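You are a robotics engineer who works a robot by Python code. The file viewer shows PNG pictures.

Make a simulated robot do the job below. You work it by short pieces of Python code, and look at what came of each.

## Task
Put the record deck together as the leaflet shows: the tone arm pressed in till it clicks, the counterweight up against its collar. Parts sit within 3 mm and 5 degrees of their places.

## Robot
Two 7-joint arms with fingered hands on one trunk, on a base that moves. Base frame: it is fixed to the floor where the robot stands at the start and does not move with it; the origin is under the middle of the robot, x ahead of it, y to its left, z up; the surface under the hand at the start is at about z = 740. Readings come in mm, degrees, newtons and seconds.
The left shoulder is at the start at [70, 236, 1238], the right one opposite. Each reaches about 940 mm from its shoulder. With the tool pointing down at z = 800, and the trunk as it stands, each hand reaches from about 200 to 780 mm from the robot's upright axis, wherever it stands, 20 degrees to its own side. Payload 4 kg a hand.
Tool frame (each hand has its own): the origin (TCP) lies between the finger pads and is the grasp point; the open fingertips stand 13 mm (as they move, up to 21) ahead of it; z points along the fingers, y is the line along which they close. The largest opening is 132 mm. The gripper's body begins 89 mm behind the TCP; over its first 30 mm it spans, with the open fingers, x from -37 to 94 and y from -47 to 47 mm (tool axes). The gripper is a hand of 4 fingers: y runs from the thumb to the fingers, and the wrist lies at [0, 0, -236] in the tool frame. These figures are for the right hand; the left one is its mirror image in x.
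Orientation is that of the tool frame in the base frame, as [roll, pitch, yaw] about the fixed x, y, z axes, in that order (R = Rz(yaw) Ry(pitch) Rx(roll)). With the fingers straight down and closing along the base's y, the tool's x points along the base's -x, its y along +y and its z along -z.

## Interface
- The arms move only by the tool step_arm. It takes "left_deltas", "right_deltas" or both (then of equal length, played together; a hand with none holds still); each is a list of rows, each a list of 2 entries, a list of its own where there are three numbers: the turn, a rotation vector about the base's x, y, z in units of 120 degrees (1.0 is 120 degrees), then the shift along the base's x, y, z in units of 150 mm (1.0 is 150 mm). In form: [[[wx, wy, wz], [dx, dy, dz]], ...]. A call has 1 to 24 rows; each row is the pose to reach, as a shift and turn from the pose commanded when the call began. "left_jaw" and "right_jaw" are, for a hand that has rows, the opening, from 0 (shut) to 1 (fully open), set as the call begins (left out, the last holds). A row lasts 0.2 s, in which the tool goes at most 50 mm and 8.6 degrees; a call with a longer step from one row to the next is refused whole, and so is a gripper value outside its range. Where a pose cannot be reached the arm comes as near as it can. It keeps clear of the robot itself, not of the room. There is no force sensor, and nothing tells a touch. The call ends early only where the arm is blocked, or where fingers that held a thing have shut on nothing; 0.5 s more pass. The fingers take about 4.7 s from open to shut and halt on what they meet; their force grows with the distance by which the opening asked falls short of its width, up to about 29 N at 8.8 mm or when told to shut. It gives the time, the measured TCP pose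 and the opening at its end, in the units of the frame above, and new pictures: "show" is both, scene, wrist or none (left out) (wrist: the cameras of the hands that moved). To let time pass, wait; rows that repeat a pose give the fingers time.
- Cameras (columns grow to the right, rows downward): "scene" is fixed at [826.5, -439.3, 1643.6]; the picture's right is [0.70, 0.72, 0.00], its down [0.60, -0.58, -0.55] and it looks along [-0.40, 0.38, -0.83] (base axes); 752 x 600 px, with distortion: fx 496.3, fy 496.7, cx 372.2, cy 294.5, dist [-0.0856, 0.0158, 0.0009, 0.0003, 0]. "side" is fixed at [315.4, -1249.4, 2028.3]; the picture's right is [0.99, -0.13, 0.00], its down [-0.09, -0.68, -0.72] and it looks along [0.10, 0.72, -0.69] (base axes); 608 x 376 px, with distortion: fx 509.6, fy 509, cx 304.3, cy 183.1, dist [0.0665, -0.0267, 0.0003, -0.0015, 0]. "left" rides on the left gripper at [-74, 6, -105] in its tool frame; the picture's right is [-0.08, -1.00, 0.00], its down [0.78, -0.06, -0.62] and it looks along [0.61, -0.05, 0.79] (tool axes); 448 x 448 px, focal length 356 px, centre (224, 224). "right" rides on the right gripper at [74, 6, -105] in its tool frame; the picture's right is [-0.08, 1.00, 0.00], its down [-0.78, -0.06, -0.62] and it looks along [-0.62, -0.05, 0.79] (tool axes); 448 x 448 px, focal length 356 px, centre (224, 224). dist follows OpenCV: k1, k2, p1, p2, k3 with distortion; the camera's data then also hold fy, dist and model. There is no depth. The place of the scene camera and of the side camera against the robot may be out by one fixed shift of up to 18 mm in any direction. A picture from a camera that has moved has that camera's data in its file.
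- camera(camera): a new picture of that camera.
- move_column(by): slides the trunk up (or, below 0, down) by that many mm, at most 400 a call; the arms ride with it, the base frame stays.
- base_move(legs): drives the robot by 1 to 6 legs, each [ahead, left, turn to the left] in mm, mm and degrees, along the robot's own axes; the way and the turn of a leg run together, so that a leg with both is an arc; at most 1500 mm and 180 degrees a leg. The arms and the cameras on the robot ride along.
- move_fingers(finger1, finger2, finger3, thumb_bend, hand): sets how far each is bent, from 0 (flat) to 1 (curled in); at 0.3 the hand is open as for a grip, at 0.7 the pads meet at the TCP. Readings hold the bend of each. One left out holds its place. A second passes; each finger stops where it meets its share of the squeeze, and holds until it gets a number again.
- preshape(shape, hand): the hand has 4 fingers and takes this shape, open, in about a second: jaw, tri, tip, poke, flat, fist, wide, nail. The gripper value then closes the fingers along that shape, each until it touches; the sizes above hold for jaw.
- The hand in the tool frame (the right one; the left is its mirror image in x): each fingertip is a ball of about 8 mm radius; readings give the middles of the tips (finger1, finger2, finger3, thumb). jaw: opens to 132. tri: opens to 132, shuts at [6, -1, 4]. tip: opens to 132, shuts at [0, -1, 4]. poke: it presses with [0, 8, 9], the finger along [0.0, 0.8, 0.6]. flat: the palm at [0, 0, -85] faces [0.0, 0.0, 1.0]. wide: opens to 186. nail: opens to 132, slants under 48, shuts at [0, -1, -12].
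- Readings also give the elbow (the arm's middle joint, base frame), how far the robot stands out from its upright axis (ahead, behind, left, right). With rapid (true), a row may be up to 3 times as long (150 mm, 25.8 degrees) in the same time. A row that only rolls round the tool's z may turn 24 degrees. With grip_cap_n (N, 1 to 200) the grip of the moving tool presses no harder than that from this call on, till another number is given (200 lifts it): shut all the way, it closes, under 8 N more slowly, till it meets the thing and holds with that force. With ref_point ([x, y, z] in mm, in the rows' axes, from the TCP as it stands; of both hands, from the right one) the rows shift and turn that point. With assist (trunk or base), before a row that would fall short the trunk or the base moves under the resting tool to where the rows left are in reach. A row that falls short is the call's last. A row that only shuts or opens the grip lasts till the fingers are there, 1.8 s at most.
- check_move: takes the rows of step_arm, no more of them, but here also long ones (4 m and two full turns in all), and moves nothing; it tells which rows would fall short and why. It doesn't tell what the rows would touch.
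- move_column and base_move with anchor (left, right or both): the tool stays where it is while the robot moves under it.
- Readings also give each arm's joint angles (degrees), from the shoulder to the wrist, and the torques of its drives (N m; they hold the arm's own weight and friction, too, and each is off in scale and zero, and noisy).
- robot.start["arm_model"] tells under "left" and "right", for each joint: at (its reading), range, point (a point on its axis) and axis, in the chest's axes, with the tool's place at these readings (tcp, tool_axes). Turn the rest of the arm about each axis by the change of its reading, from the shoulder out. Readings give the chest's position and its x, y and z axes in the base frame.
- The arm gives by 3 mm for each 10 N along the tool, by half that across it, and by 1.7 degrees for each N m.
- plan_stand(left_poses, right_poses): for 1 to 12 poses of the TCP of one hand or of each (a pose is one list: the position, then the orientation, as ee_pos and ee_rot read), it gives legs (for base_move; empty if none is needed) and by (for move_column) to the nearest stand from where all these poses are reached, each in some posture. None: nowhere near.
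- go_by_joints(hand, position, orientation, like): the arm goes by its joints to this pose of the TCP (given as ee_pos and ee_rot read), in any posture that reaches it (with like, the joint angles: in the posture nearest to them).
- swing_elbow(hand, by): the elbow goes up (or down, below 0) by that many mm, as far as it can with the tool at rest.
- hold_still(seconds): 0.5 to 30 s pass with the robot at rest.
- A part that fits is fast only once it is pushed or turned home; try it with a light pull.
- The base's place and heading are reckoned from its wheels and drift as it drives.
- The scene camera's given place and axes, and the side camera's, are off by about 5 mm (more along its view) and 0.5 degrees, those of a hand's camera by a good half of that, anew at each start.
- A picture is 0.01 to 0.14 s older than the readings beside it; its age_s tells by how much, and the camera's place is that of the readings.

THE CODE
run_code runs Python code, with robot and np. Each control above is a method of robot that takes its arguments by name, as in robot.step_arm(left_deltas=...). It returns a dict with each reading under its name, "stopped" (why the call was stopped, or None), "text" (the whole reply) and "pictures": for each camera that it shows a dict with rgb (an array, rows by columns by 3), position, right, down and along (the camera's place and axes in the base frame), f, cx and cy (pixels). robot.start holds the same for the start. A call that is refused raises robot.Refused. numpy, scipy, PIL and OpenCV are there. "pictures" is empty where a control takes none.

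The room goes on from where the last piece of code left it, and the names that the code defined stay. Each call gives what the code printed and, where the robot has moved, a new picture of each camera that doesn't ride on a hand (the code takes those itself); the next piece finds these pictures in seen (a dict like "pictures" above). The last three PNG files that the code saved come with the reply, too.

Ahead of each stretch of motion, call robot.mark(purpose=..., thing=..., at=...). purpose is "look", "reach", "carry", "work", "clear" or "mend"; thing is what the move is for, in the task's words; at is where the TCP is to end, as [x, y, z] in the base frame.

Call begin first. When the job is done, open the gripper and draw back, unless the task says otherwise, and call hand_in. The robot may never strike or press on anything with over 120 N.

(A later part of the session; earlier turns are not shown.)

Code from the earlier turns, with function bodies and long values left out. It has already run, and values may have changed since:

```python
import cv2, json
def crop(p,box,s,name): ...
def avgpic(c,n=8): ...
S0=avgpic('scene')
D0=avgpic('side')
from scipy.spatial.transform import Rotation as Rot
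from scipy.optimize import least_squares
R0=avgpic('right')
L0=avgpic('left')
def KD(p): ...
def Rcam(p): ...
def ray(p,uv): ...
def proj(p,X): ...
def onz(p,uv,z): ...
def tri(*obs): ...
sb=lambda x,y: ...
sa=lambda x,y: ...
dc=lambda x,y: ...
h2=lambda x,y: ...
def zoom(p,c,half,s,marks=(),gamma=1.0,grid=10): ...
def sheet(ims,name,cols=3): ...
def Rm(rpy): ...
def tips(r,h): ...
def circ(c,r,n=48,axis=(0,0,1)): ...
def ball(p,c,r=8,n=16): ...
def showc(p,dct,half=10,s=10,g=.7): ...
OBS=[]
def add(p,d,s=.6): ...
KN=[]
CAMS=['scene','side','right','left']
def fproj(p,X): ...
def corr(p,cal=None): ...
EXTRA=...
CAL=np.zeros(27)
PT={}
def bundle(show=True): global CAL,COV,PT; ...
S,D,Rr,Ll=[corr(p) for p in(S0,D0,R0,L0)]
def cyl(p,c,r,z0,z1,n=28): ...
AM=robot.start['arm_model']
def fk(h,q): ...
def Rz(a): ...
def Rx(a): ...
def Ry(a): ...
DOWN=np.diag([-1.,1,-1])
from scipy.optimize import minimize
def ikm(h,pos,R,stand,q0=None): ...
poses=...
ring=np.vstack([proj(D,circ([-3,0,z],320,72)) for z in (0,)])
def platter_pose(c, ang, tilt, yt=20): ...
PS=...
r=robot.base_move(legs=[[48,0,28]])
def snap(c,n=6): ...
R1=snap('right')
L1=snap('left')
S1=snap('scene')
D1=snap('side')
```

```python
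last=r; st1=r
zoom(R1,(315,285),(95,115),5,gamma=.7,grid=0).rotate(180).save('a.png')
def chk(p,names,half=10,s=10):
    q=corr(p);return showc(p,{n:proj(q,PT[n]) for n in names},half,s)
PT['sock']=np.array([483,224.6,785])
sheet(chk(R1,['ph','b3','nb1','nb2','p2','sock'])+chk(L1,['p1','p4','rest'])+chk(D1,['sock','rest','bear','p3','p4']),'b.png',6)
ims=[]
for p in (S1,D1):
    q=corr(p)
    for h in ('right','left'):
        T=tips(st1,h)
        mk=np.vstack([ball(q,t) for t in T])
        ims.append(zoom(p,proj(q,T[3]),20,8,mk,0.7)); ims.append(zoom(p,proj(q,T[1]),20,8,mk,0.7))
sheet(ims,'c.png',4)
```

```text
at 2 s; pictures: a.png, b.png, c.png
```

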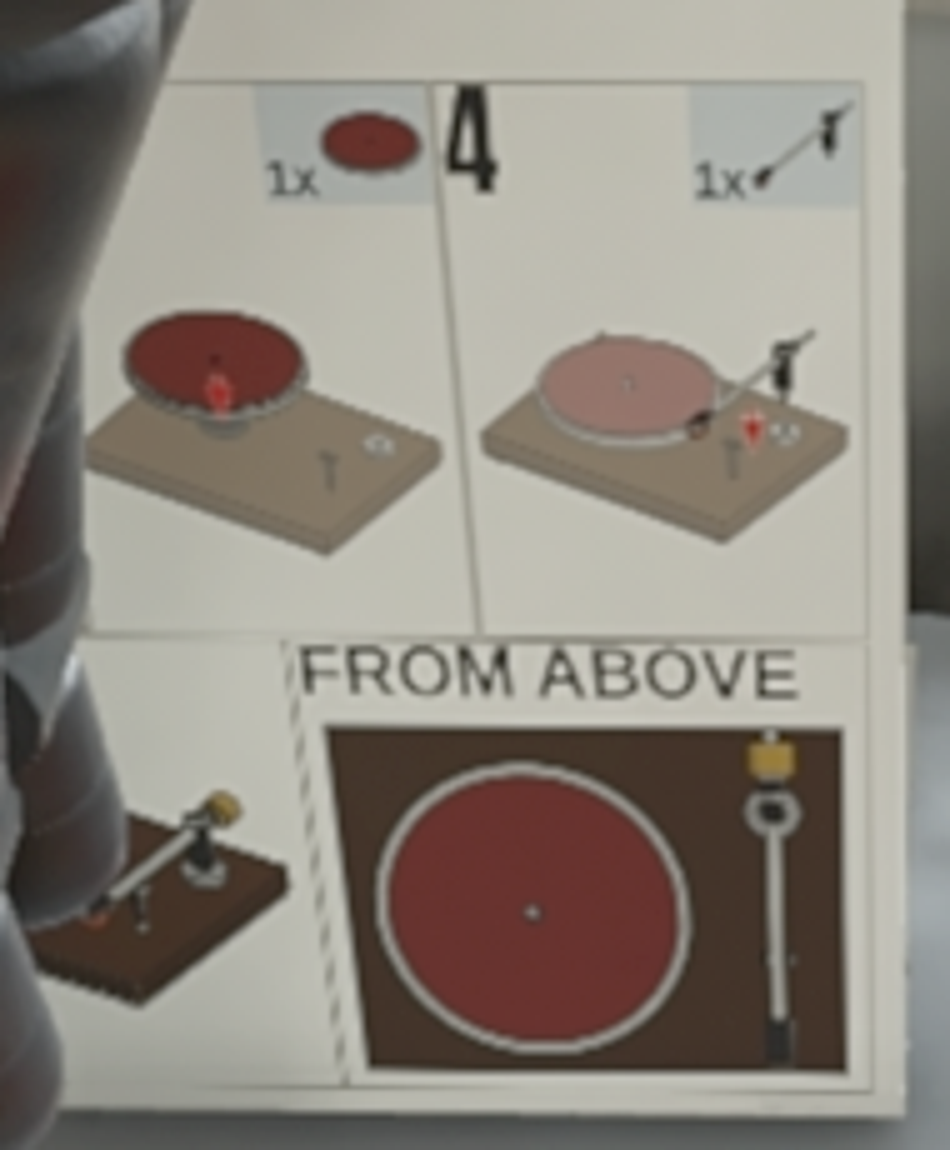

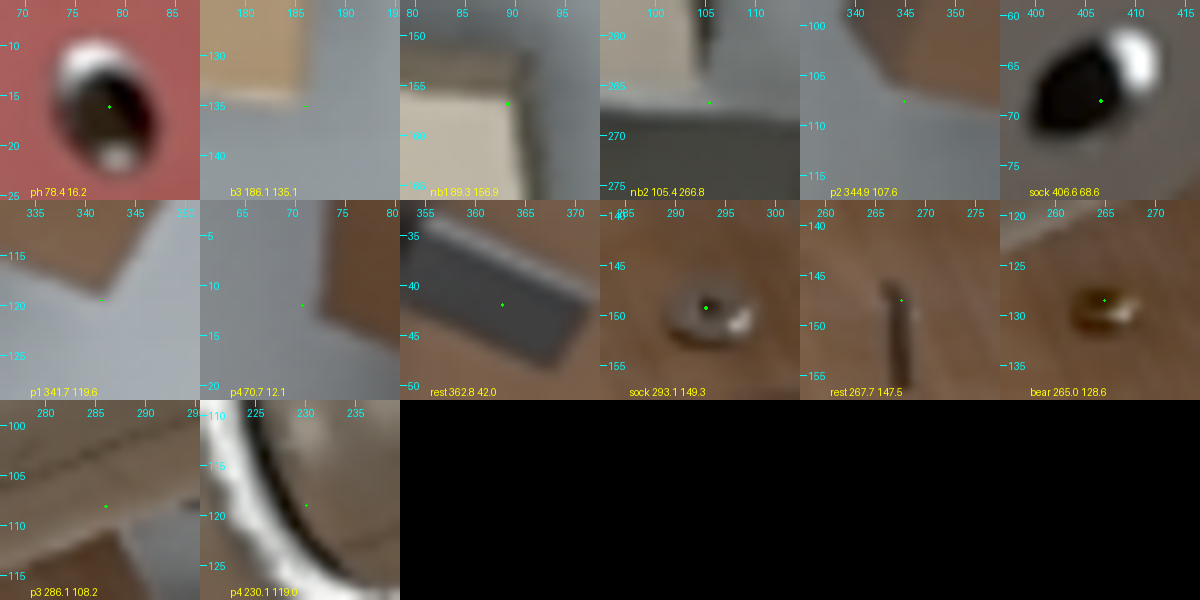

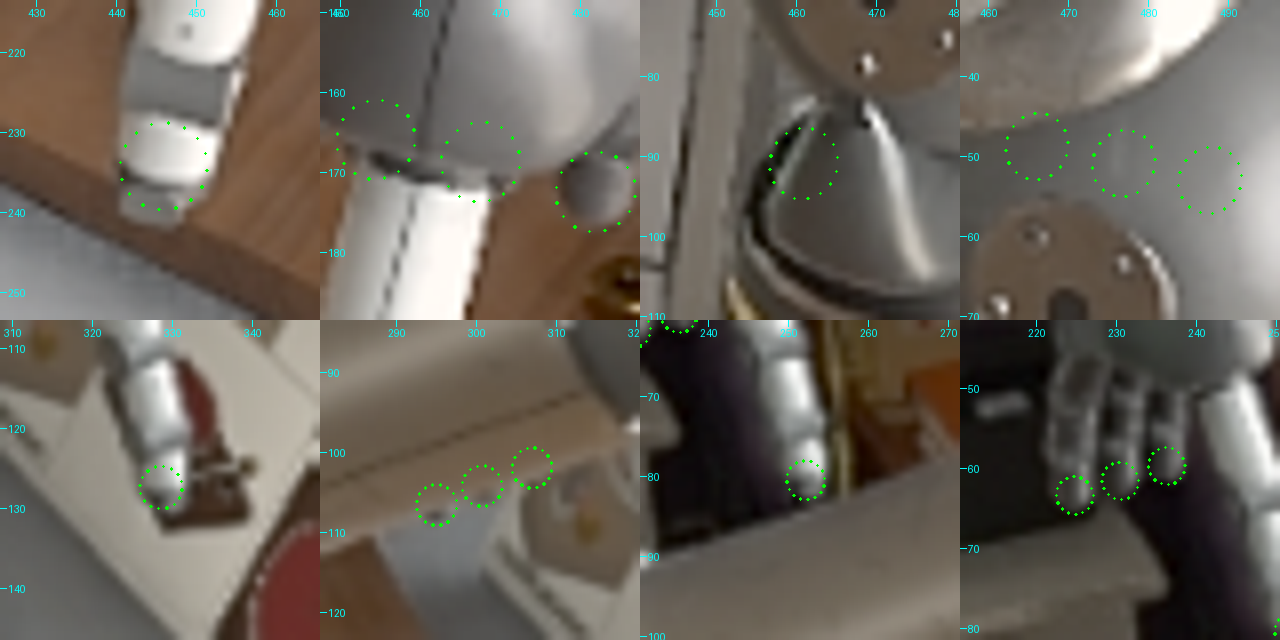

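```python
from scipy.spatial.transform import Slerp
from scipy.sparse import lil_matrix
R0['old']=True;L0['old']=True
add(R1,{'ph':(77.8,16.0),'b3':(185.6,134.2),'nb1':(89.6,156.2),'nb2':(104.4,264.5),'p2':(343.8,106.2),'sock':(405.8,67.2)},.7)
add(L1,{'p1':(342,119.6),'p4':(72.3,13.2),'rest':(361.6,41.6)},.7)
add(D0,{'sock':(293.4,149.4),'rest':(267,147),'bear':(264.8,129),'p3':(286.8,110.4)},.7)
add(S0,{'sock':(481.1,236.7)})
CAL=np.r_[CAL,0,0,0]
def oldT(cal):
    R=cv2.Rodrigues(np.array([0,0,np.radians(cal[29])]))[0];return R,np.array([cal[27],cal[28],0])
def corr(p,cal=None,e=None):
    cal=CAL if cal is None else cal
    i=CAMS.index(p['cam']);v=cal[6*i:6*i+6]
    e=p.get('e') if e is None else e
    if e is not None: v=v+e
    if '_R0' not in p: p['_R0']=Rcam(p)
    R=p['_R0']
    q=dict(p);q['position']=np.array(p['position'])+R.T@v[:3]+(cal[24:27] if i<2 else 0)
    R2=cv2.Rodrigues(np.radians(v[3:]))[0]@R
    if p.get('old'):
        A,t=oldT(cal);q['position']=A@q['position']+t;R2=R2@A.T
    q['right'],q['down'],q['along']=R2;q['_R']=R2
    return q
KN=[k+(True,) for k in KN]
dist=lambda X,a,b:np.linalg.norm(X[a]-X[b])
EXTRA.append(lambda X:[(dist(X,a,b)-dist(X,c,d))/.3 for a,b,c,d in[('b1','b2','b3','b4'),('b1','b4','b2','b3'),('b1','b3','b2','b4'),('p1','p2','p3','p4'),('p1','p4','p2','p3'),('p1','p3','p2','p4')]])
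def bundle(show=True):
    global CAL
    names=sorted({o[1] for o in OBS});ix={n:i for i,n in enumerate(names)}
    for n in names:
        if n not in PT:
            o=[o for o in OBS if o[1]==n][0];PT[n]=onz(corr(o[0]),o[2],780)
    pics={}
    for o in OBS: pics.setdefault(id(o[0]),[o[0],[]])[1].append(o)
    G=[(p,np.array([ix[o[1]] for o in os]),np.array([o[2] for o in os]),np.array([o[3] for o in os])[:,None]) for p,os in pics.values()]
    hp=[g[0] for g in G if g[0]['cam'] in('left','right')];hi={id(p):i for i,p in enumerate(hp)}
    n0=30;n1=n0+3*len(names)
    def f(x):
        cal=x[:30];XX=x[n0:n1].reshape(-1,3);E=x[n1:].reshape(-1,6);X=dict(zip(names,XX))
        r=[((fproj(corr(p,cal,E[hi[id(p)]] if id(p) in hi else None),XX[i])-uv)/s).ravel() for p,i,uv,s in G]
        A,t=oldT(cal);cache={}
        for p,Y,uv,s,old in KN:
            if id(p) not in cache: cache[id(p)]=corr(p,cal,np.zeros(6))
            r.append((fproj(cache[id(p)],A@Y+t if old else Y)[0]-uv)/s)
        r.append(cal/np.array([3,3,6,.35,.35,.35]*2+[2.2,2.2,3,.25,.25,.25]*2+[9]*3+[2,2,.4]))
        r.append((E/np.array([.4,.4,.4,.08,.08,.08])).ravel())
        for e in EXTRA: r.append(np.array(e(X)))
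        return np.concatenate(r)
    s=least_squares(f,np.r_[CAL,np.concatenate([PT[n] for n in names]),np.concatenate([p.get('e',np.zeros(6)) for p in hp])],loss='soft_l1',f_scale=2,max_nfev=15,x_scale='jac')
    CAL=s.x[:30];PT.update(dict(zip(names,s.x[n0:n1].reshape(-1,3))))
    for p,e in zip(hp,s.x[n1:].reshape(-1,6)): p['e']=e
    sd=np.sqrt(np.diag(np.linalg.pinv(s.jac.T@s.jac)))
    print('rms %.2f'%np.sqrt(np.mean(s.fun**2)))
    for i,c in enumerate(CAMS): print(c,CAL[6*i:6*i+6],sd[6*i:6*i+6])
    print('shift',CAL[24:27],'odo',CAL[27:])
    for i,n in enumerate(names):
        if show is True or (show and n in show): print(n,PT[n],sd[n0+3*i:n0+3+3*i])
    for p,i,uv,sg in G:
        d=fproj(corr(p),np.array([PT[names[k]] for k in i]))-uv
        for k,dd,ss in zip(i,d,sg):
            if np.abs(dd).max()>2.5*ss: print('big',p['cam'],names[k],dd)
bundle()
# ---- motion helpers
CMD={h:[np.array(last[h+'_ee_pos'],float),Rz(26.85)@DOWN] for h in('left','right')}
def dense(p0,R0_,wps,blend):
    P=[np.array(p0,float)]+[np.array(w[0],float) for w in wps];Rs=[R0_]+[w[1] for w in wps]
    seg=[max(np.linalg.norm(P[i+1]-P[i]),np.degrees(Rot.from_matrix(Rs[i+1]@Rs[i].T).magnitude())*50/8.6,1e-3) for i in range(len(wps))]
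    s=np.r_[0,np.cumsum(seg)];P=np.array(P);sl=Slerp(s,Rot.from_matrix(Rs))
    def at(u):
        u=u*s[-1];w=min(blend,u,s[-1]-u);us=np.clip(u+np.linspace(-w,w,15),0,s[-1])
        return np.array([np.interp(us,s,P[:,k]).mean() for k in range(3)]),sl(us).mean().as_matrix()
    return at,s[-1]
def prof(n,ease=True):
    if not ease or n<3: return np.arange(1,n+1)/n
    k=min(4,n/3);i=np.arange(n)+.5
    v=np.minimum(1,np.minimum(i,n-i)/k+.08);return np.cumsum(v)/v.sum()
def torows(h,poses):
    p0,R0_=CMD[h]
    return [[(np.degrees(Rot.from_matrix(R@R0_.T).as_rotvec())/120).tolist(),((np.array(p)-p0)/150).tolist()] for p,R in poses]
def plan(step=40,blend=40,n=None,ease=True,**hw):
    A={h:dense(*CMD[h],w,blend) for h,w in hw.items()};L=max(a[1] for a in A.values())
    if n is None:
        n=1
        while np.diff(np.r_[0,prof(n,ease)]).max()*L>step: n+=1
    return {h:[a[0](min(u,1)) for u in prof(n,ease)] for h,a in A.items()}
def check(pl):
    n=len(next(iter(pl.values())));ii=np.unique(np.linspace(0,n-1,min(n,24)).round().astype(int))
    r=robot.check_move(**{h+'_deltas':torows(h,[ps[i] for i in ii]) for h,ps in pl.items()});print(n,'rows;',r['text'][:700]);return r
LOG=[]
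def report(r,hs):
    for h in hs:
        p=np.array(r[h+'_ee_pos']);R=Rm(r[h+'_ee_rot'])
        print(h,'pos',p,'err',p-CMD[h][0],'rerr',np.degrees(Rot.from_matrix(R@CMD[h][1].T).as_rotvec()),'w',r[h+'_grip_width'],'bend',r[h+'_bend'])
        print('   tips',r[h+'_fingertips'],'\n   q',r[h+'_joint angles'],'tq',r[h+'_joint torques'])
def run(pl,quiet=False,**kw):
    global last
    n=len(next(iter(pl.values())))
    for a in range(0,n,24):
        r=robot.step_arm(**{h+'_deltas':torows(h,ps[a:a+24]) for h,ps in pl.items()},**kw)
        for h,ps in pl.items(): CMD[h]=[np.array(ps[a:a+24][-1][0],float),ps[a:a+24][-1][1]]
        last=r;LOG.append(({h:(CMD[h][0].copy(),CMD[h][1].copy()) for h in CMD},r))
        if r['stopped']: print('STOPPED',r['stopped'],r['text'][:500]);break
    if not quiet: print('t',r['clock'],'chest',r['chest position']);report(r,pl.keys())
    return r
def look(h,yaw,tilt=0):
    # tool down, camera looking along yaw; tilt swings the fingers toward that direction
    return Rz(yaw)@Ry(-tilt)@(DOWN if h=='right' else Rz(180)@DOWN)
S=corr(S0);D=corr(D0)
print('printer',onz(S,[(580,88),(492,62),(585,100),(470,75)],850),onz(S,[(580,88),(492,62),(585,100),(470,75)],700))
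sp=PT['sp']
pl=plan(right=[((sp[0]-15,sp[1]+10,930),look('right',10)),((sp[0],sp[1],875),look('right',10))],left=[((285,480,840),look('left',-50,20))])
check(pl)
```

```text
rms 0.46
scene [-0.18  0.3  -1.77  0.19  0.76 -0.38] [2.73 2.64 4.18 0.16 0.18 0.14]
side [ 0.5   0.04  2.48  0.17 -0.06 -0.12] [2.75 2.73 4.98 0.14 0.14 0.17]
right [ 2.28 -0.48  0.6   0.09 -0.13 -0.01] [0.72 0.61 0.75 0.16 0.16 0.14]
left [ 2.42  3.7  -1.28  0.04 -0.11 -0.11] [0.85 0.69 0.86 0.19 0.2  0.17]
shift [ 7.54 -1.18 -2.23] odo [-0.12 -0.06 -0.03]
b1 [ 490.75 -452.13  749.06] [1.87 2.21 1.89]
b2 [ 776.22 -370.08  749.04] [2.1  2.11 1.91]
b3 [660.93  30.99 749.06] [1.44 1.33 1.9 ]
b4 [375.44 -51.06 749.04] [1.35 1.37 1.9 ]
bear [387.04 358.8  789.11] [1.62 2.88 4.15]
head [ 536.85 -387.76  810.09] [1.74 1.97 2.06]
nb1 [736.69 -79.29 755.37] [1.67 1.51 2.11]
nb2 [934.9  -21.11 755.39] [2.32 1.86 2.12]
nb3 [ 819.83 -366.7   755.36] [2.26 2.17 2.12]
p1 [311.8  144.5  777.91] [1.25 1.15 2.12]
p2 [545.45 188.34 777.94] [1.22 1.32 2.12]
p3 [487.14 499.37 777.88] [1.49 2.06 2.14]
p4 [253.46 455.56 777.92] [1.6  1.77 2.14]
ph [ 567.18 -109.52  784.26] [1.27 1.29 1.99]
piv [ 691.56 -343.35  816.96] [1.89 1.94 2.1 ]
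rest [385.99 203.32 820.85] [1.07 1.09 2.07]
sock [482.83 221.76 786.6 ] [1.19 2.42 3.78]
sp [ 661.48 -254.01  823.03] [1.76 1.72 2.18]
big side p3 [-0.58 -1.85]
printer [[368.46 780.29 850.  ]
 [125.27 704.9  850.  ]
 [407.07 742.75 850.  ]
 [122.92 608.85 850.  ]] [[ 280.22 1011.48  700.  ]
 [  -8.99  921.83  700.  ]
 [ 326.13  966.84  700.  ]
 [ -11.79  807.6   700.  ]]
19 rows; every row is in reach
left fingertips at the last pose, as now bent (base frame): [[215.0, 449.0, 828.0], [229.0, 433.0, 835.0], [243.0, 416.0, 843.0], [343.0, 530.0, 837.0]]
right fingertips at the last pose, as now bent (base frame): [[626.0, -185.0, 871.0], [649.0, -181.0, 871.0], [671.0, -177.0, 871.0], [674.0, -328.0, 872.0]]
at 2 s; pictures: scene, side
```

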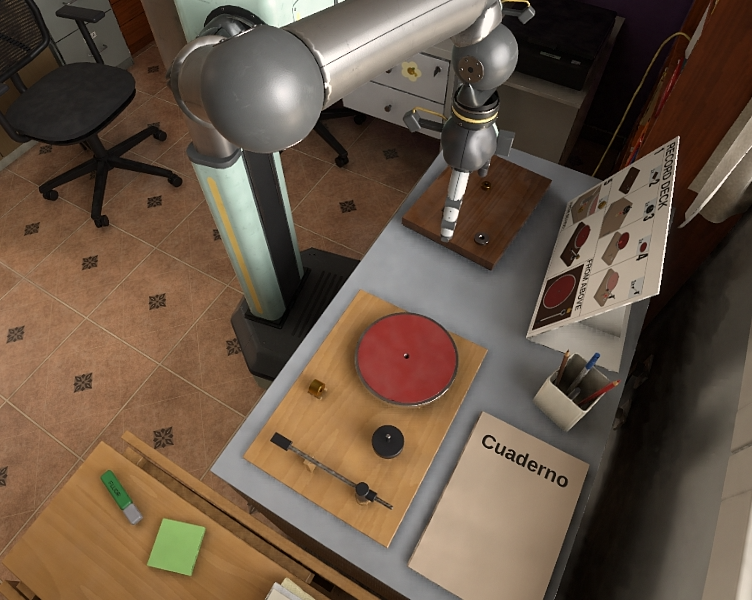

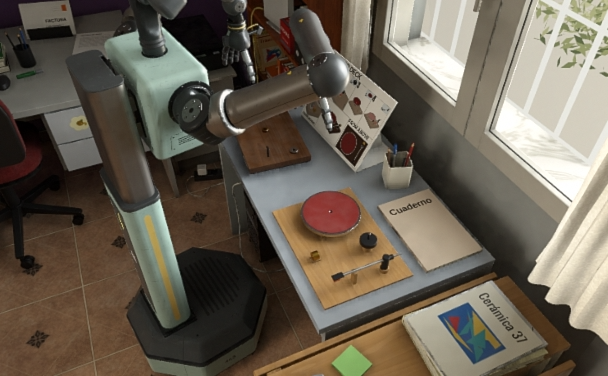

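```python
robot.mark(purpose='reach',thing='sub-platter',at=[661,-254,803])
r=run(pl,right_jaw=0.62)
R2=snap('right');L2=snap('left');S2=snap('scene');D2=snap('side')
def allmarks(p):
    q=corr(p);X=np.array([v for v in PT.values() if (v-q['position'])@q['along']>20]);return fproj(q,X)
def full(p,name,extra=None,g=.8,s=2.2):
    m=allmarks(p) if extra is None else fproj(corr(p),extra)
    zoom(p,(224,224),224,s,m,g,50).save(name)
full(R2,'a.png');full(L2,'b.png')
```

```text
t 6.9 chest [49.5, 11.6, 1235.9]
right pos [ 659.9 -253.7  875.8] err [-1.58  0.31  0.8 ] rerr [ 0.08  0.12 -0.2 ] w 80.3 bend [0.45, 0.45, 0.45, 0.46]
   tips [[22.9, 48.4, 5.4], [-0.8, 48.9, 5.1], [-22.9, 48.8, 5.1], [-0.3, -51.0, 3.4]] 
   q [117.7, 79.2, -130.9, 100.9, -75.5, 2.4, 37.2] tq [11.41, -9.16, 7.2, -0.25, 0.01, -0.09, 0.03]
left pos [283.  482.6 840. ] err [-2.   2.6  0. ] rerr [-0.35 -0.05  0.03] w 131.7 bend [0.3, 0.3, 0.3, 0.3]
   tips [[-22.8, 73.1, 4.9], [0.0, 74.3, 5.4], [22.9, 74.0, 5.0], [-0.2, -75.8, 4.7]] 
   q [100.4, 76.5, -122.0, 117.9, -53.5, 4.6, -38.0] tq [12.67, -3.69, 11.99, 1.16, 0.66, 0.33, -0.05]
at 7 s; pictures: scene, side, a.png, b.png
```

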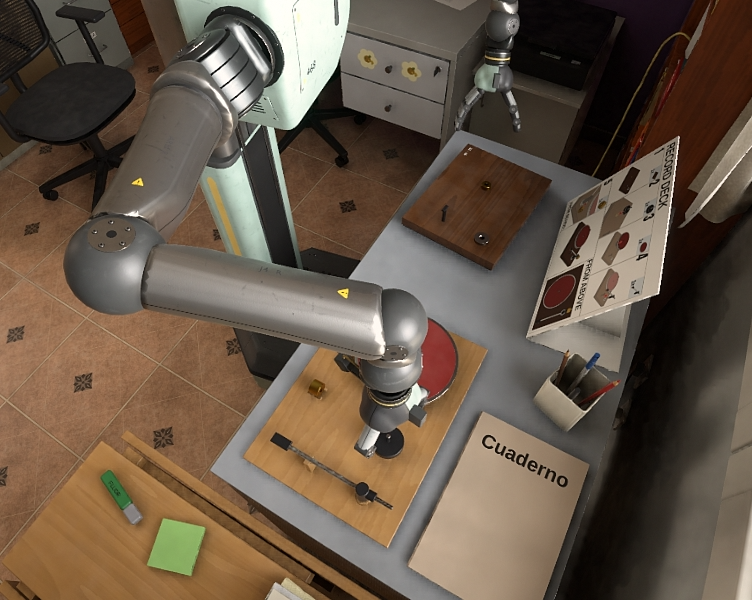

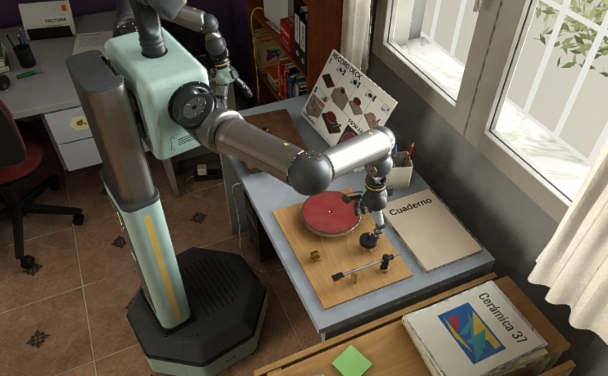

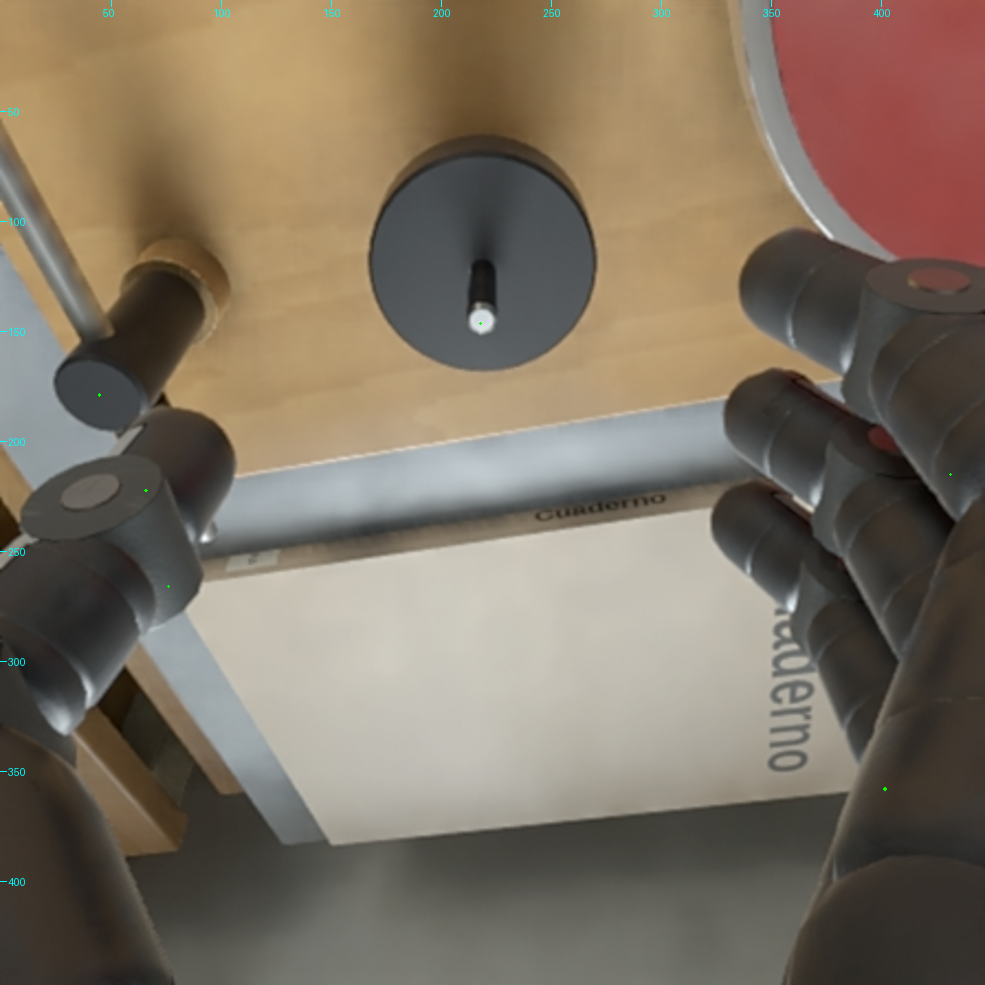

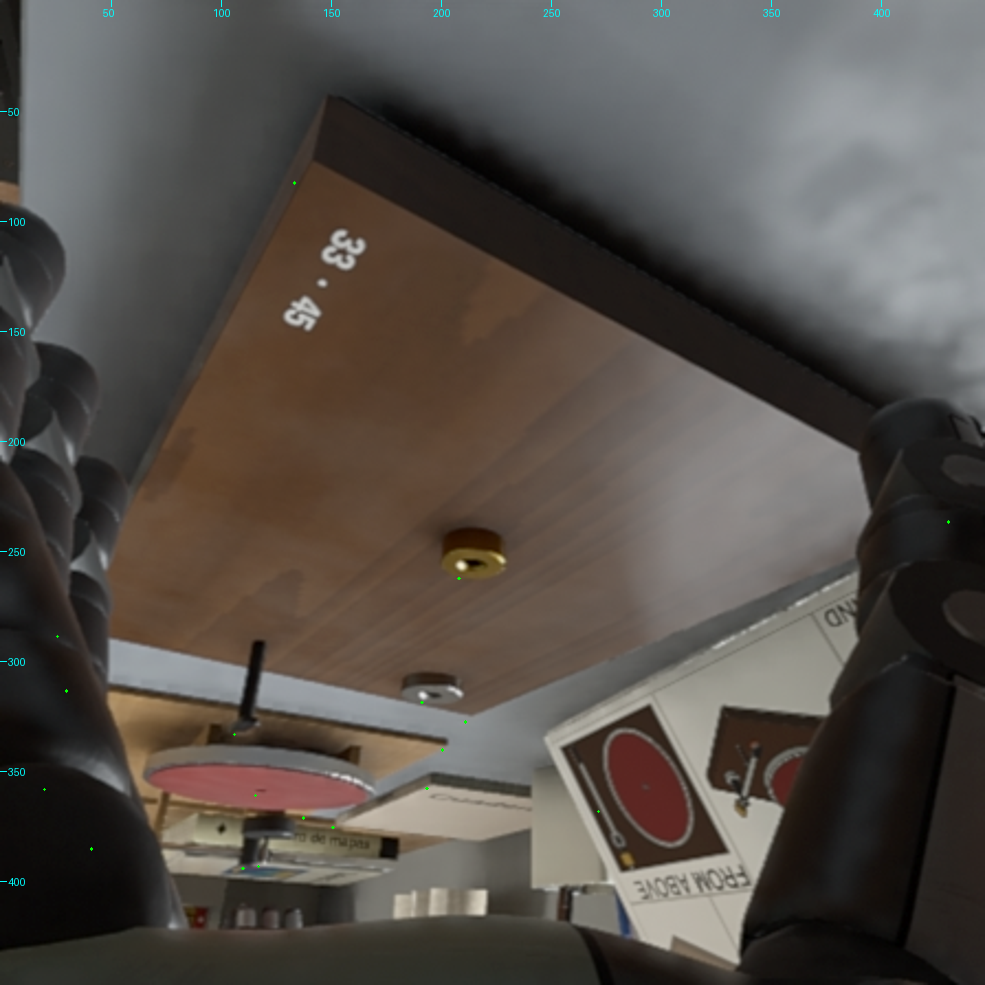

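```python
from scipy.ndimage import map_coordinates, gaussian_filter
def edges(p,uv,nrm,w=3,sig=.7):
    if '_f' not in p: p['_f']=gaussian_filter(p['rgb'].astype(float),(sig,sig,0))
    t=np.arange(-w-.5,w+.51,.25);Pp=uv[:,None,:]+nrm[:,None,:]*t[None,:,None]
    v=np.stack([map_coordinates(p['_f'][...,k],[Pp[...,1],Pp[...,0]],order=3,mode='nearest') for k in range(3)],-1)
    g=np.linalg.norm(v[:,4:]-v[:,:-4],axis=-1);tt=t[2:-2];i=g.argmax(1);ok=(i>0)&(i<len(tt)-1);i=np.clip(i,1,len(tt)-2);a=np.arange(len(uv))
    d=.5*(g[a,i-1]-g[a,i+1])/(g[a,i-1]-2*g[a,i]+g[a,i+1]-1e-9)
    E=uv+nrm*(tt[i]+.25*np.clip(d,-1,1))[:,None];H,W=p['rgb'].shape[:2]
    ok&=(E[:,0]>1)&(E[:,0]<W-2)&(E[:,1]>1)&(E[:,1]<H-2)
    return E,g[a,i]*ok
def fitcirc(p,c,r,w=3,n=72,gmin=3,sel=None,fixr=False,it=3):
    q=corr(p);c=np.array(c,float)
    for k in range(it):
        C=circ(c,r,n);uv=fproj(q,C);tg=np.roll(uv,-1,0)-np.roll(uv,1,0);nr=np.c_[tg[:,1],-tg[:,0]];nr/=np.linalg.norm(nr,axis=1)[:,None]
        E,g=edges(p,uv,nr,w if k==0 else max(1.5,w/2/k));m=g>gmin
        if sel is not None: m&=sel(uv,C-c)
        U=(C-c)/r
        f=lambda x:((fproj(q,np.r_[x[:2],c[2]]+U[m]*(r if fixr else x[2]))-E[m])*nr[m]).sum(1)
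        s=least_squares(f,[c[0],c[1],r],loss='cauchy',f_scale=.3);c[:2]=s.x[:2];r=r if fixr else s.x[2]
    print('circle',p['cam'],c,'r %.2f'%r,'uv',fproj(q,c)[0],'n',m.sum(),'med %.2f'%np.median(np.abs(s.fun)))
    return c,r,fproj(q,c)[0]
q=corr(R2)
c1,r1,uv1=fitcirc(R2,onz(q,(219,121),797),27.5,6)
c2,r2,uv2=fitcirc(R2,onz(q,(45,174),815),11,4)
c3,r3,uv3=fitcirc(R0,c1,27.5,2)
c4,r4,uv4=fitcirc(S0,c1,27.5,1.5)
sheet([zoom(R2,uv1,60,5,fproj(q,circ(c1,r1)),.6),zoom(R2,(60,150),60,5,fproj(q,circ(c2,r2)),.6)],'a.png',2)
sheet(showc(L2,{'p4':(142,72),'p2':(213,324),'bear':(215,256),'sock':(195.5,315),'rest':(110,329),'b3':(202,338),'ph':(118,359),'nb1':(194,356)},15,10,.6),'b.png',4)
zoom(L2,(130,350),(90,55),7,gamma=.7,grid=0).rotate(180).save('c.png')
```

```text
circle right [ 660.17 -253.73  797.  ] r 27.70 uv [219.07 122.69] n 71 med 0.06
circle right [ 692.72 -343.89  815.  ] r 10.93 uv [ 45.67 178.89] n 55 med 0.10
circle right [ 661.22 -254.22  797.  ] r 27.11 uv [197.29 218.87] n 65 med 0.14
circle scene [ 660.64 -253.61  797.  ] r 27.81 uv [387.38 440.23] n 60 med 0.08
at 7 s; pictures: a.png, b.png, c.png
```

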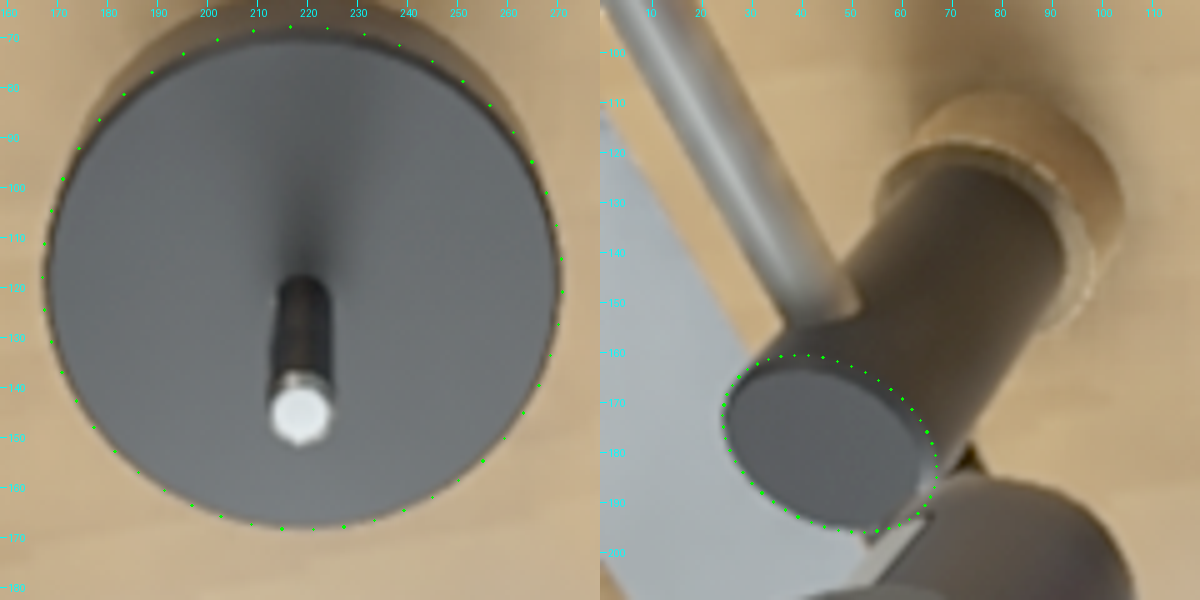

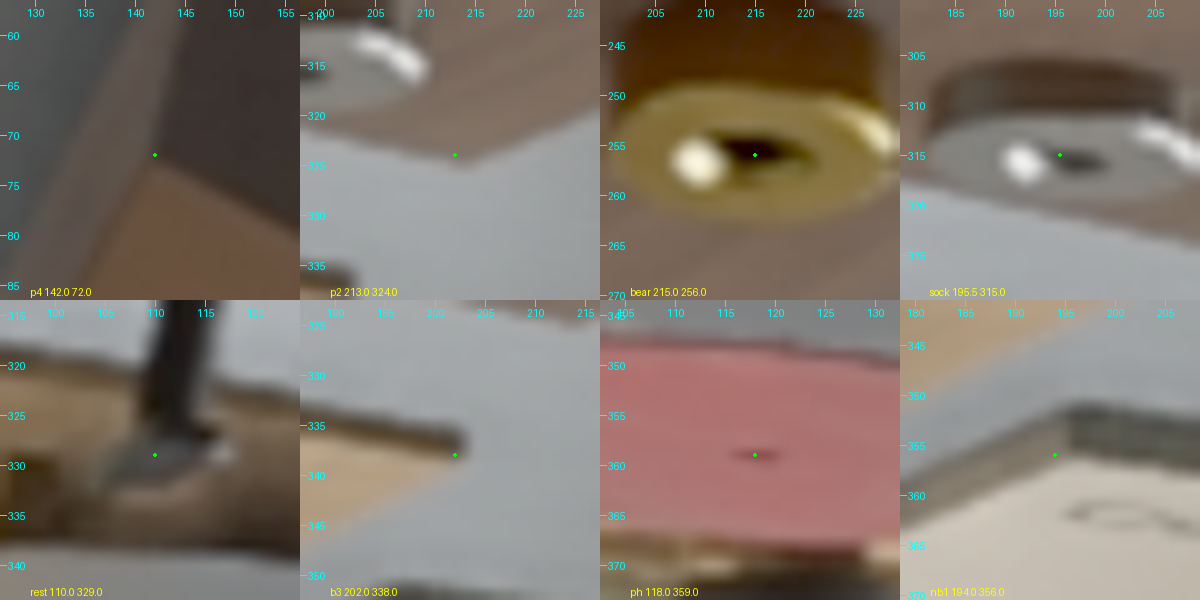

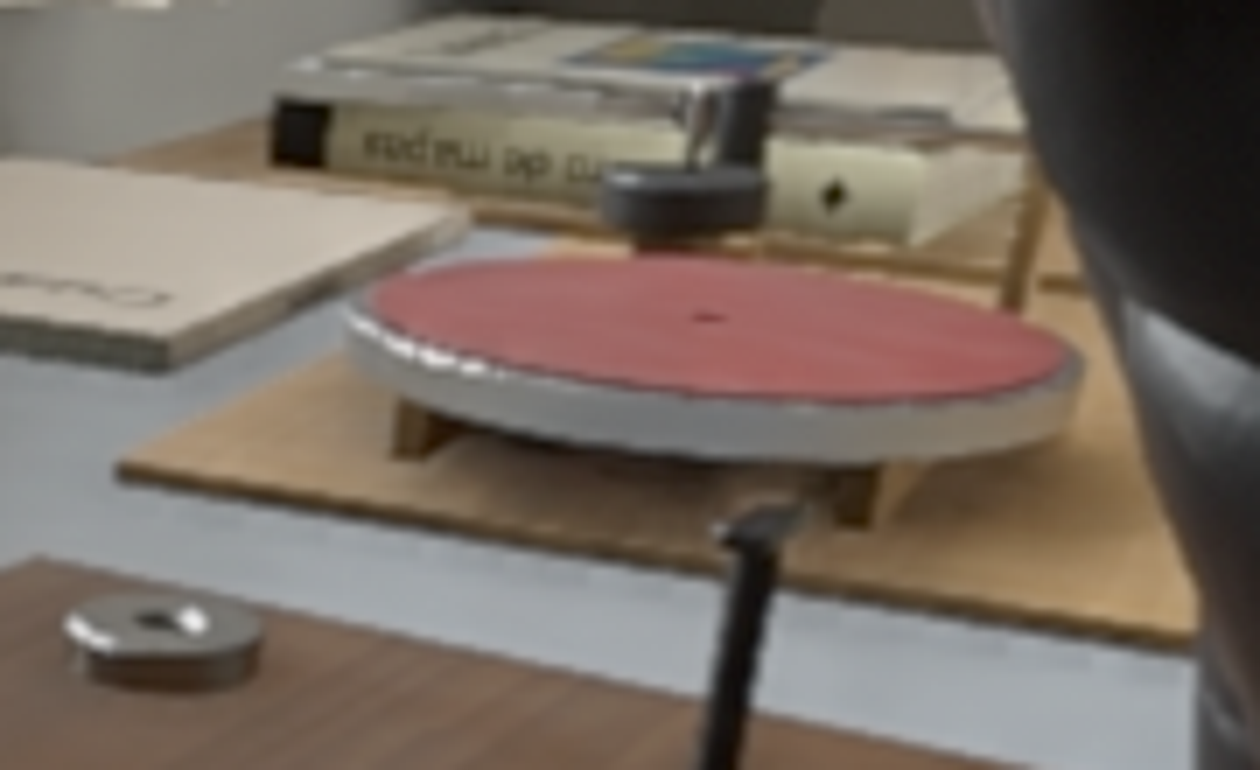

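```python
add(L2,{'p4':(142,72.3),'p2':(213.8,325),'bear':(214.7,255.8),'sock':(195.8,315.4),'rest':(111,329.8),'b3':(203,339.2),'ph':(118,359),'nb1':(195,355.2)},.6)
add(R2,{'sp':(218.4,145.3),'piv':(44.8,179.8)},.6)
add(R2,{'disc':(219.05,123.3)},.5);add(R0,{'disc':(197.3,217.8)},.6);add(S0,{'disc':(387.4,440.2)},.4)
OBS=[o for o in OBS if not(o[0] is D0 and o[1]=='p3')]
bundle()
for p in (L2,L1,L0): print(p['e'])
full(L2,'a.png')
```

```text
rms 0.49
scene [-0.73  1.   -1.58  0.24  0.62 -0.4 ] [2.72 2.67 4.16 0.14 0.15 0.11]
side [ 0.33 -0.85  2.84  0.25 -0.11 -0.16] [2.73 2.77 4.54 0.13 0.13 0.14]
right [ 2.21 -0.54  1.08  0.06 -0.18 -0.06] [0.68 0.57 0.74 0.13 0.14 0.12]
left [ 2.66  3.6  -2.   -0.    0.12  0.06] [0.77 0.6  0.8  0.11 0.13 0.13]
shift [ 6.83 -1.98 -0.77] odo [ 0.3   0.08 -0.07]
b1 [ 491.05 -452.39  747.07] [1.21 1.24 1.12]
b2 [ 777.12 -370.59  747.05] [1.34 1.2  1.15]
b3 [662.03  31.8  747.1 ] [0.99 0.87 1.11]
b4 [375.97 -50.01 747.04] [0.9  0.95 1.14]
bear [387.52 363.5  784.72] [0.89 0.94 0.87]
disc [ 661.26 -253.65  794.59] [0.93 0.72 1.57]
head [ 537.2  -388.    808.42] [1.16 1.17 1.71]
nb1 [737.77 -78.86 752.56] [1.18 1.01 1.33]
nb2 [937.14 -20.35 752.6 ] [1.63 1.34 1.35]
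nb3 [ 821.03 -367.14  752.56] [1.52 1.29 1.35]
p1 [311.9  146.23 774.92] [0.79 0.77 0.82]
p2 [546.17 190.29 774.97] [0.88 0.83 0.83]
p3 [487.25 503.84 774.91] [1.09 0.89 0.87]
p4 [252.96 459.8  774.87] [0.63 0.75 0.83]
ph [ 567.86 -109.09  782.09] [0.9  0.86 1.26]
piv [ 692.42 -343.74  815.71] [1.09 1.01 1.31]
rest [386.77 205.34 818.25] [0.69 0.79 0.91]
sock [483.61 224.72 783.23] [0.86 0.98 0.97]
sp [ 661.79 -253.77  820.7 ] [1.05 0.72 1.74]
[-0.44  0.11 -0.11  0.07  0.05  0.02]
[-0.07 -0.25 -0.15 -0.09  0.03  0.  ]
[-0.02  0.   -0.05 -0.01 -0.   -0.  ]
at 7 s; pictures: a.png
```

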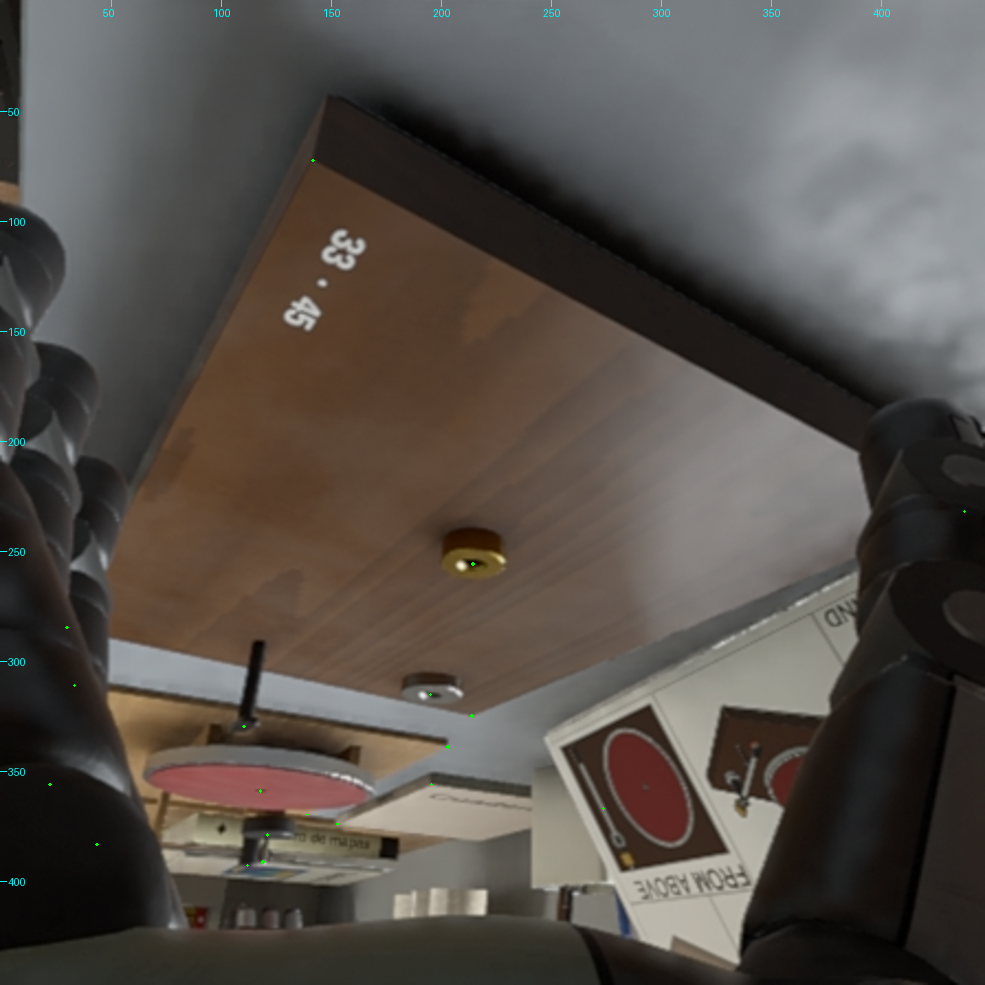

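```python
def rebase(h,k=.7,rot=.5):
    CMD[h][0]=CMD[h][0]+k*(np.array(last[h+'_ee_pos'])-CMD[h][0])
    e=Rot.from_matrix(Rm(last[h+'_ee_rot'])@CMD[h][1].T).as_rotvec()
    CMD[h][1]=Rot.from_rotvec(rot*e).as_matrix()@CMD[h][1]
rebase('right');rebase('left')
r=run(plan(step=25,right=[((661.4,-253.7,792),look('right',10))]))
R3=snap('right')
q=corr(R3)
c1,r1,uv1=fitcirc(R3,PT['disc'],28,5,sel=lambda uv,d:d[:,0]>-8)
full(R3,'a.png',np.vstack([circ(PT['disc'],28),circ(PT['disc']-[0,0,16],28),PT['sp'],PT['piv'],PT['nb3']]+[circ(t,8,24,t-q['position']) for t in tips(r,'right')]))
```

```text
t 8.4 chest [48.8, 11.8, 1239.5]
right pos [ 661.1 -253.5  791.6] err [-0.3  0.2 -0.4] rerr [ 0.08  0.12 -0.2 ] w 80.3 bend [0.45, 0.45, 0.45, 0.46]
   tips [[22.9, 48.4, 5.4], [-0.8, 48.9, 5.1], [-22.9, 48.8, 5.1], [-0.3, -51.0, 3.4]] 
   q [94.8, 76.4, -120.8, 95.2, -63.9, -1.1, 35.3] tq [11.8, -2.0, 6.16, 0.38, -0.01, -0.07, -0.01]
circle right [ 663.29 -253.05  794.59] r 28.14 uv [216.39 213.89] n 40 med 0.11
at 8 s; pictures: scene, side, a.png
```

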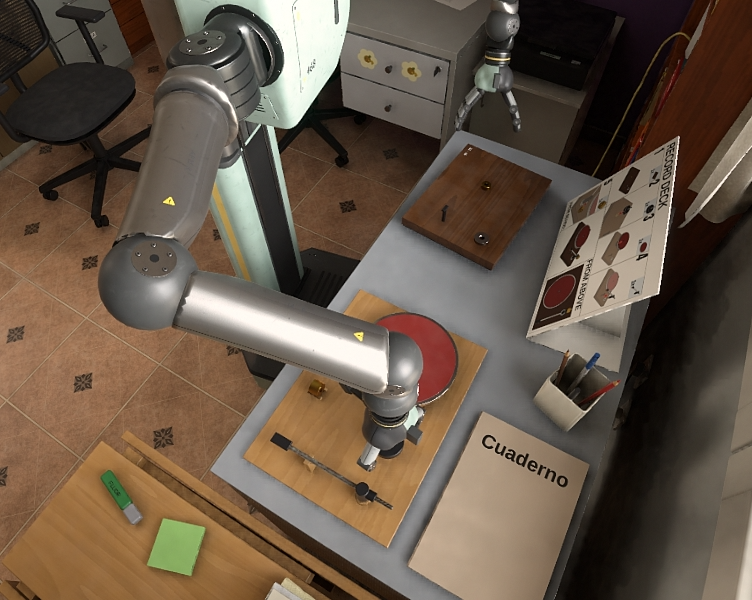

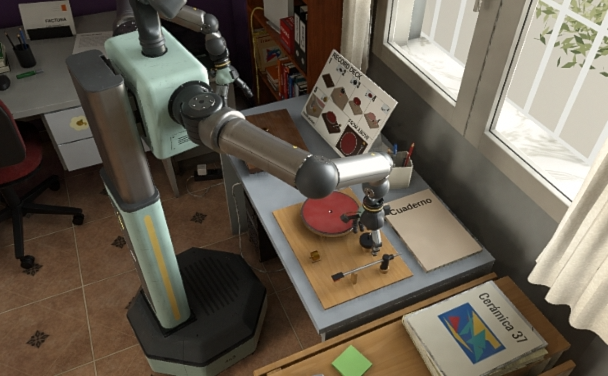

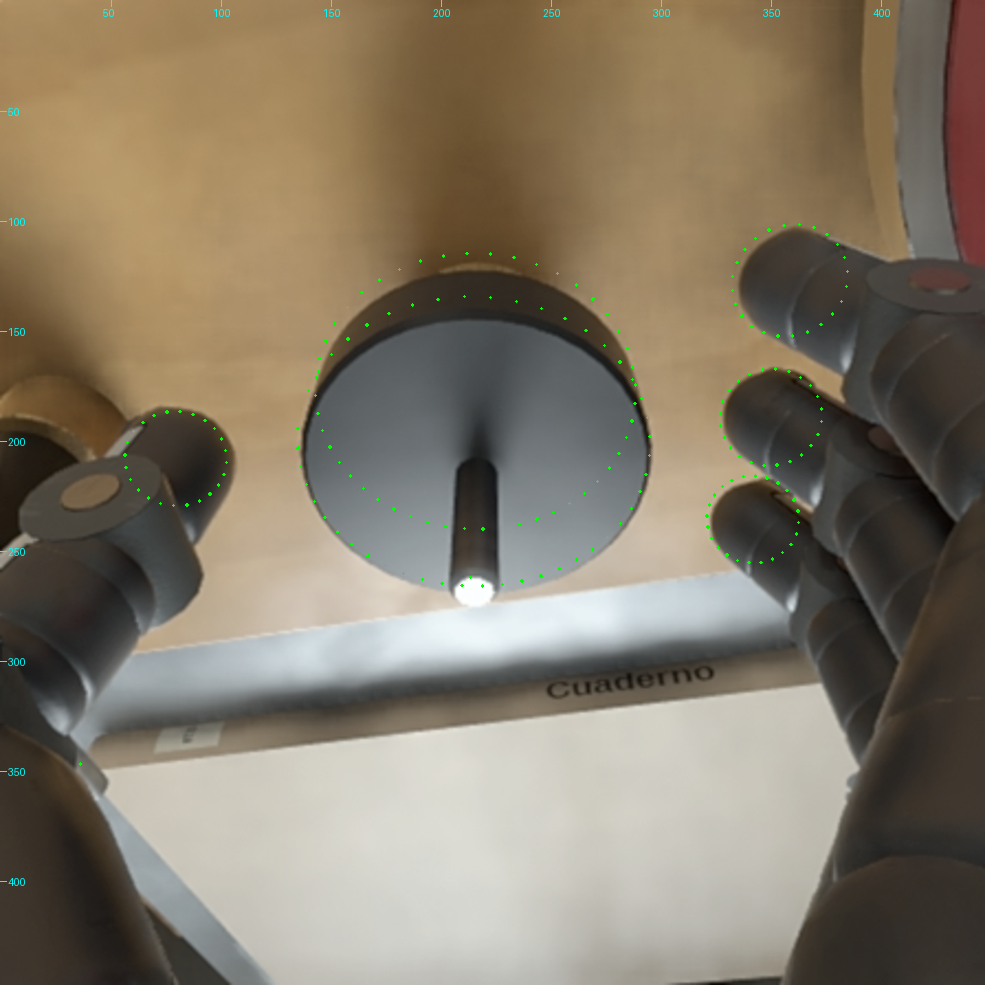

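```python
c1,r1,uv3=fitcirc(R3,onz(corr(R3),(216.3,215),795),27.5,3,gmin=2)
c1,r1,uv2=fitcirc(R2,onz(corr(R2),(219,123.6),795),27.6,1.5,gmin=2,sel=lambda uv,d:(d[:,0]>-8)|(d[:,0]<-24))
add(R3,{'disc':uv3,'sp':(214.8,268.2)},.6)
sheet([zoom(R3,uv3,85,4,fproj(corr(R3),circ(onz(corr(R3),uv3,795),27.5)),.6),zoom(R3,(215,245),34,10,[(214.8,268.2),uv3],.6)],'a.png',2)
bundle(['disc','sp','piv','bear','ph'])
for p in (R3,R2,R1,R0): print(p['e'])
def intool(r,h,X): return (np.array(X)-r[h+'_ee_pos'])@Rm(r[h+'_ee_rot'])
print(intool(last,'right',PT['disc']),intool(last,'right',PT['sp']),intool(last,'right',R3['position']))
```

```text
circle right [ 663.9 -253.   795. ] r 27.38 uv [216.37 215.94] n 59 med 0.15
circle right [ 660.81 -253.65  795.  ] r 27.91 uv [219.08 122.7 ] n 56 med 0.06
rms 0.52
scene [-0.98  0.9  -1.54  0.25  0.6  -0.37] [2.74 2.66 4.18 0.14 0.15 0.11]
side [ 0.5  -0.93  3.84  0.24 -0.12 -0.11] [2.74 2.77 4.6  0.13 0.13 0.14]
right [ 2.23 -0.89  1.25  0.17 -0.21 -0.06] [0.67 0.56 0.75 0.13 0.13 0.12]
left [ 2.65  3.62 -2.19  0.01  0.1   0.07] [0.77 0.6  0.8  0.11 0.13 0.13]
shift [ 6.46 -1.24 -1.25] odo [ 0.4   0.18 -0.05]
bear [387.57 363.57 785.  ] [0.89 0.93 0.86]
disc [ 661.3  -253.28  796.87] [0.96 0.62 1.41]
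ph [ 568.09 -108.68  782.67] [0.91 0.81 1.24]
piv [ 692.61 -342.97  816.57] [1.11 0.92 1.28]
sp [ 661.95 -253.38  821.83] [0.99 0.62 1.23]
[-0.12 -0.63 -0.01 -0.04  0.01 -0.  ]
[ 0.06  0.37  0.1   0.05 -0.01 -0.01]
[ 0.06  0.17  0.    0.07 -0.01 -0.01]
[ 0.13 -0.07  0.04 -0.06 -0.02  0.01]
[-0.22  0.19 -5.27] [ -0.8    0.03 -30.24] [  73.36    6.03 -106.36]
at 8 s; pictures: a.png
```

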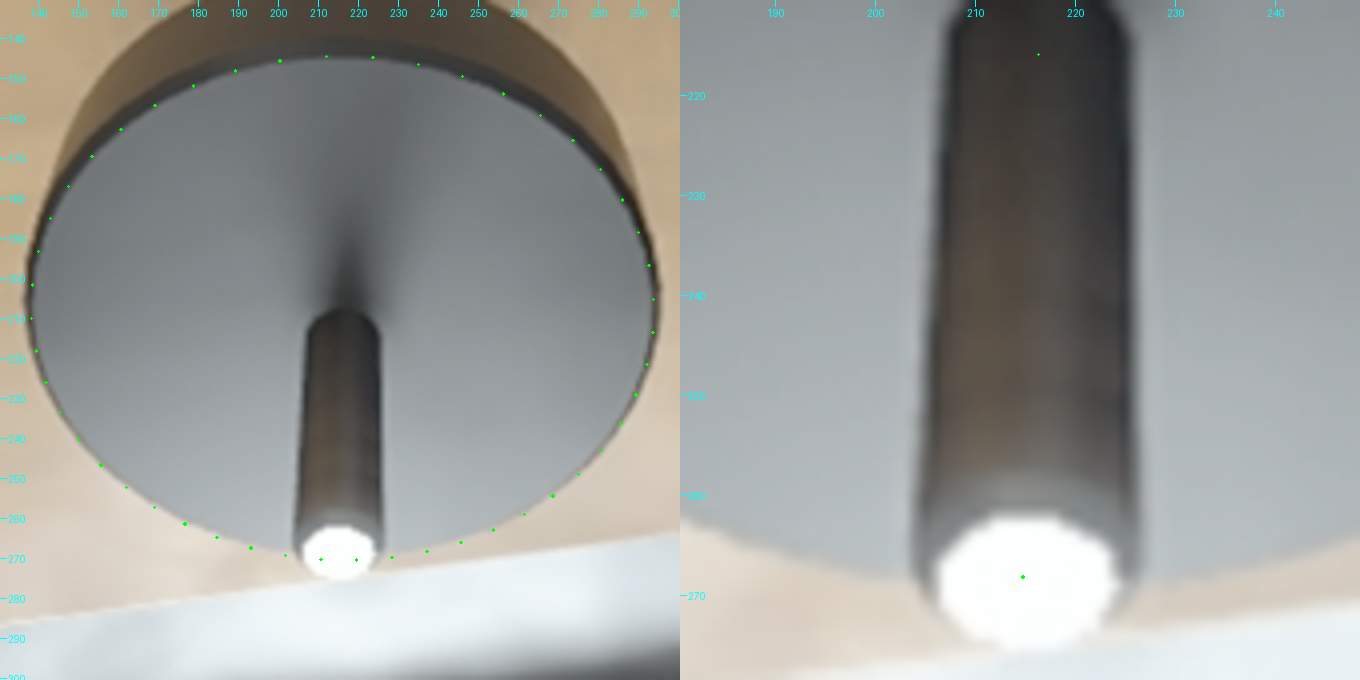

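```python
def hold(h,n=1): return {h:[(CMD[h][0],CMD[h][1])]*n}
r=run(hold('right'),right_jaw=0.0,grip_cap_n=20)
R4=snap('right');q=corr(R4)
c1,r1,uv4=fitcirc(R4,PT['disc'],26.9,4,gmin=2)
full(R4,'a.png',np.vstack([circ(PT['disc'],27),PT['sp']]+[circ(t,8,24,t-q['position']) for t in tips(r,'right')]))
```

```text
t 11.0 chest [48.8, 11.8, 1239.4]
right pos [ 661.  -253.6  791.8] err [-0.4  0.1 -0.2] rerr [ 0.08  0.12 -0.2 ] w 44.6 bend [0.62, 0.55, 0.6, 0.54]
   tips [[22.8, 22.3, 5.0], [-0.1, 32.9, 5.4], [-22.5, 25.6, 4.6], [-0.2, -34.9, 2.7]] 
   q [94.9, 76.5, -120.8, 95.3, -63.9, -1.1, 35.3] tq [11.35, -1.51, 6.58, -0.25, -0.01, -0.23, -0.09]
circle right [ 662.72 -253.76  796.87] r 26.74 uv [214.4  216.41] n 68 med 0.17
at 11 s; pictures: scene, side, a.png
```

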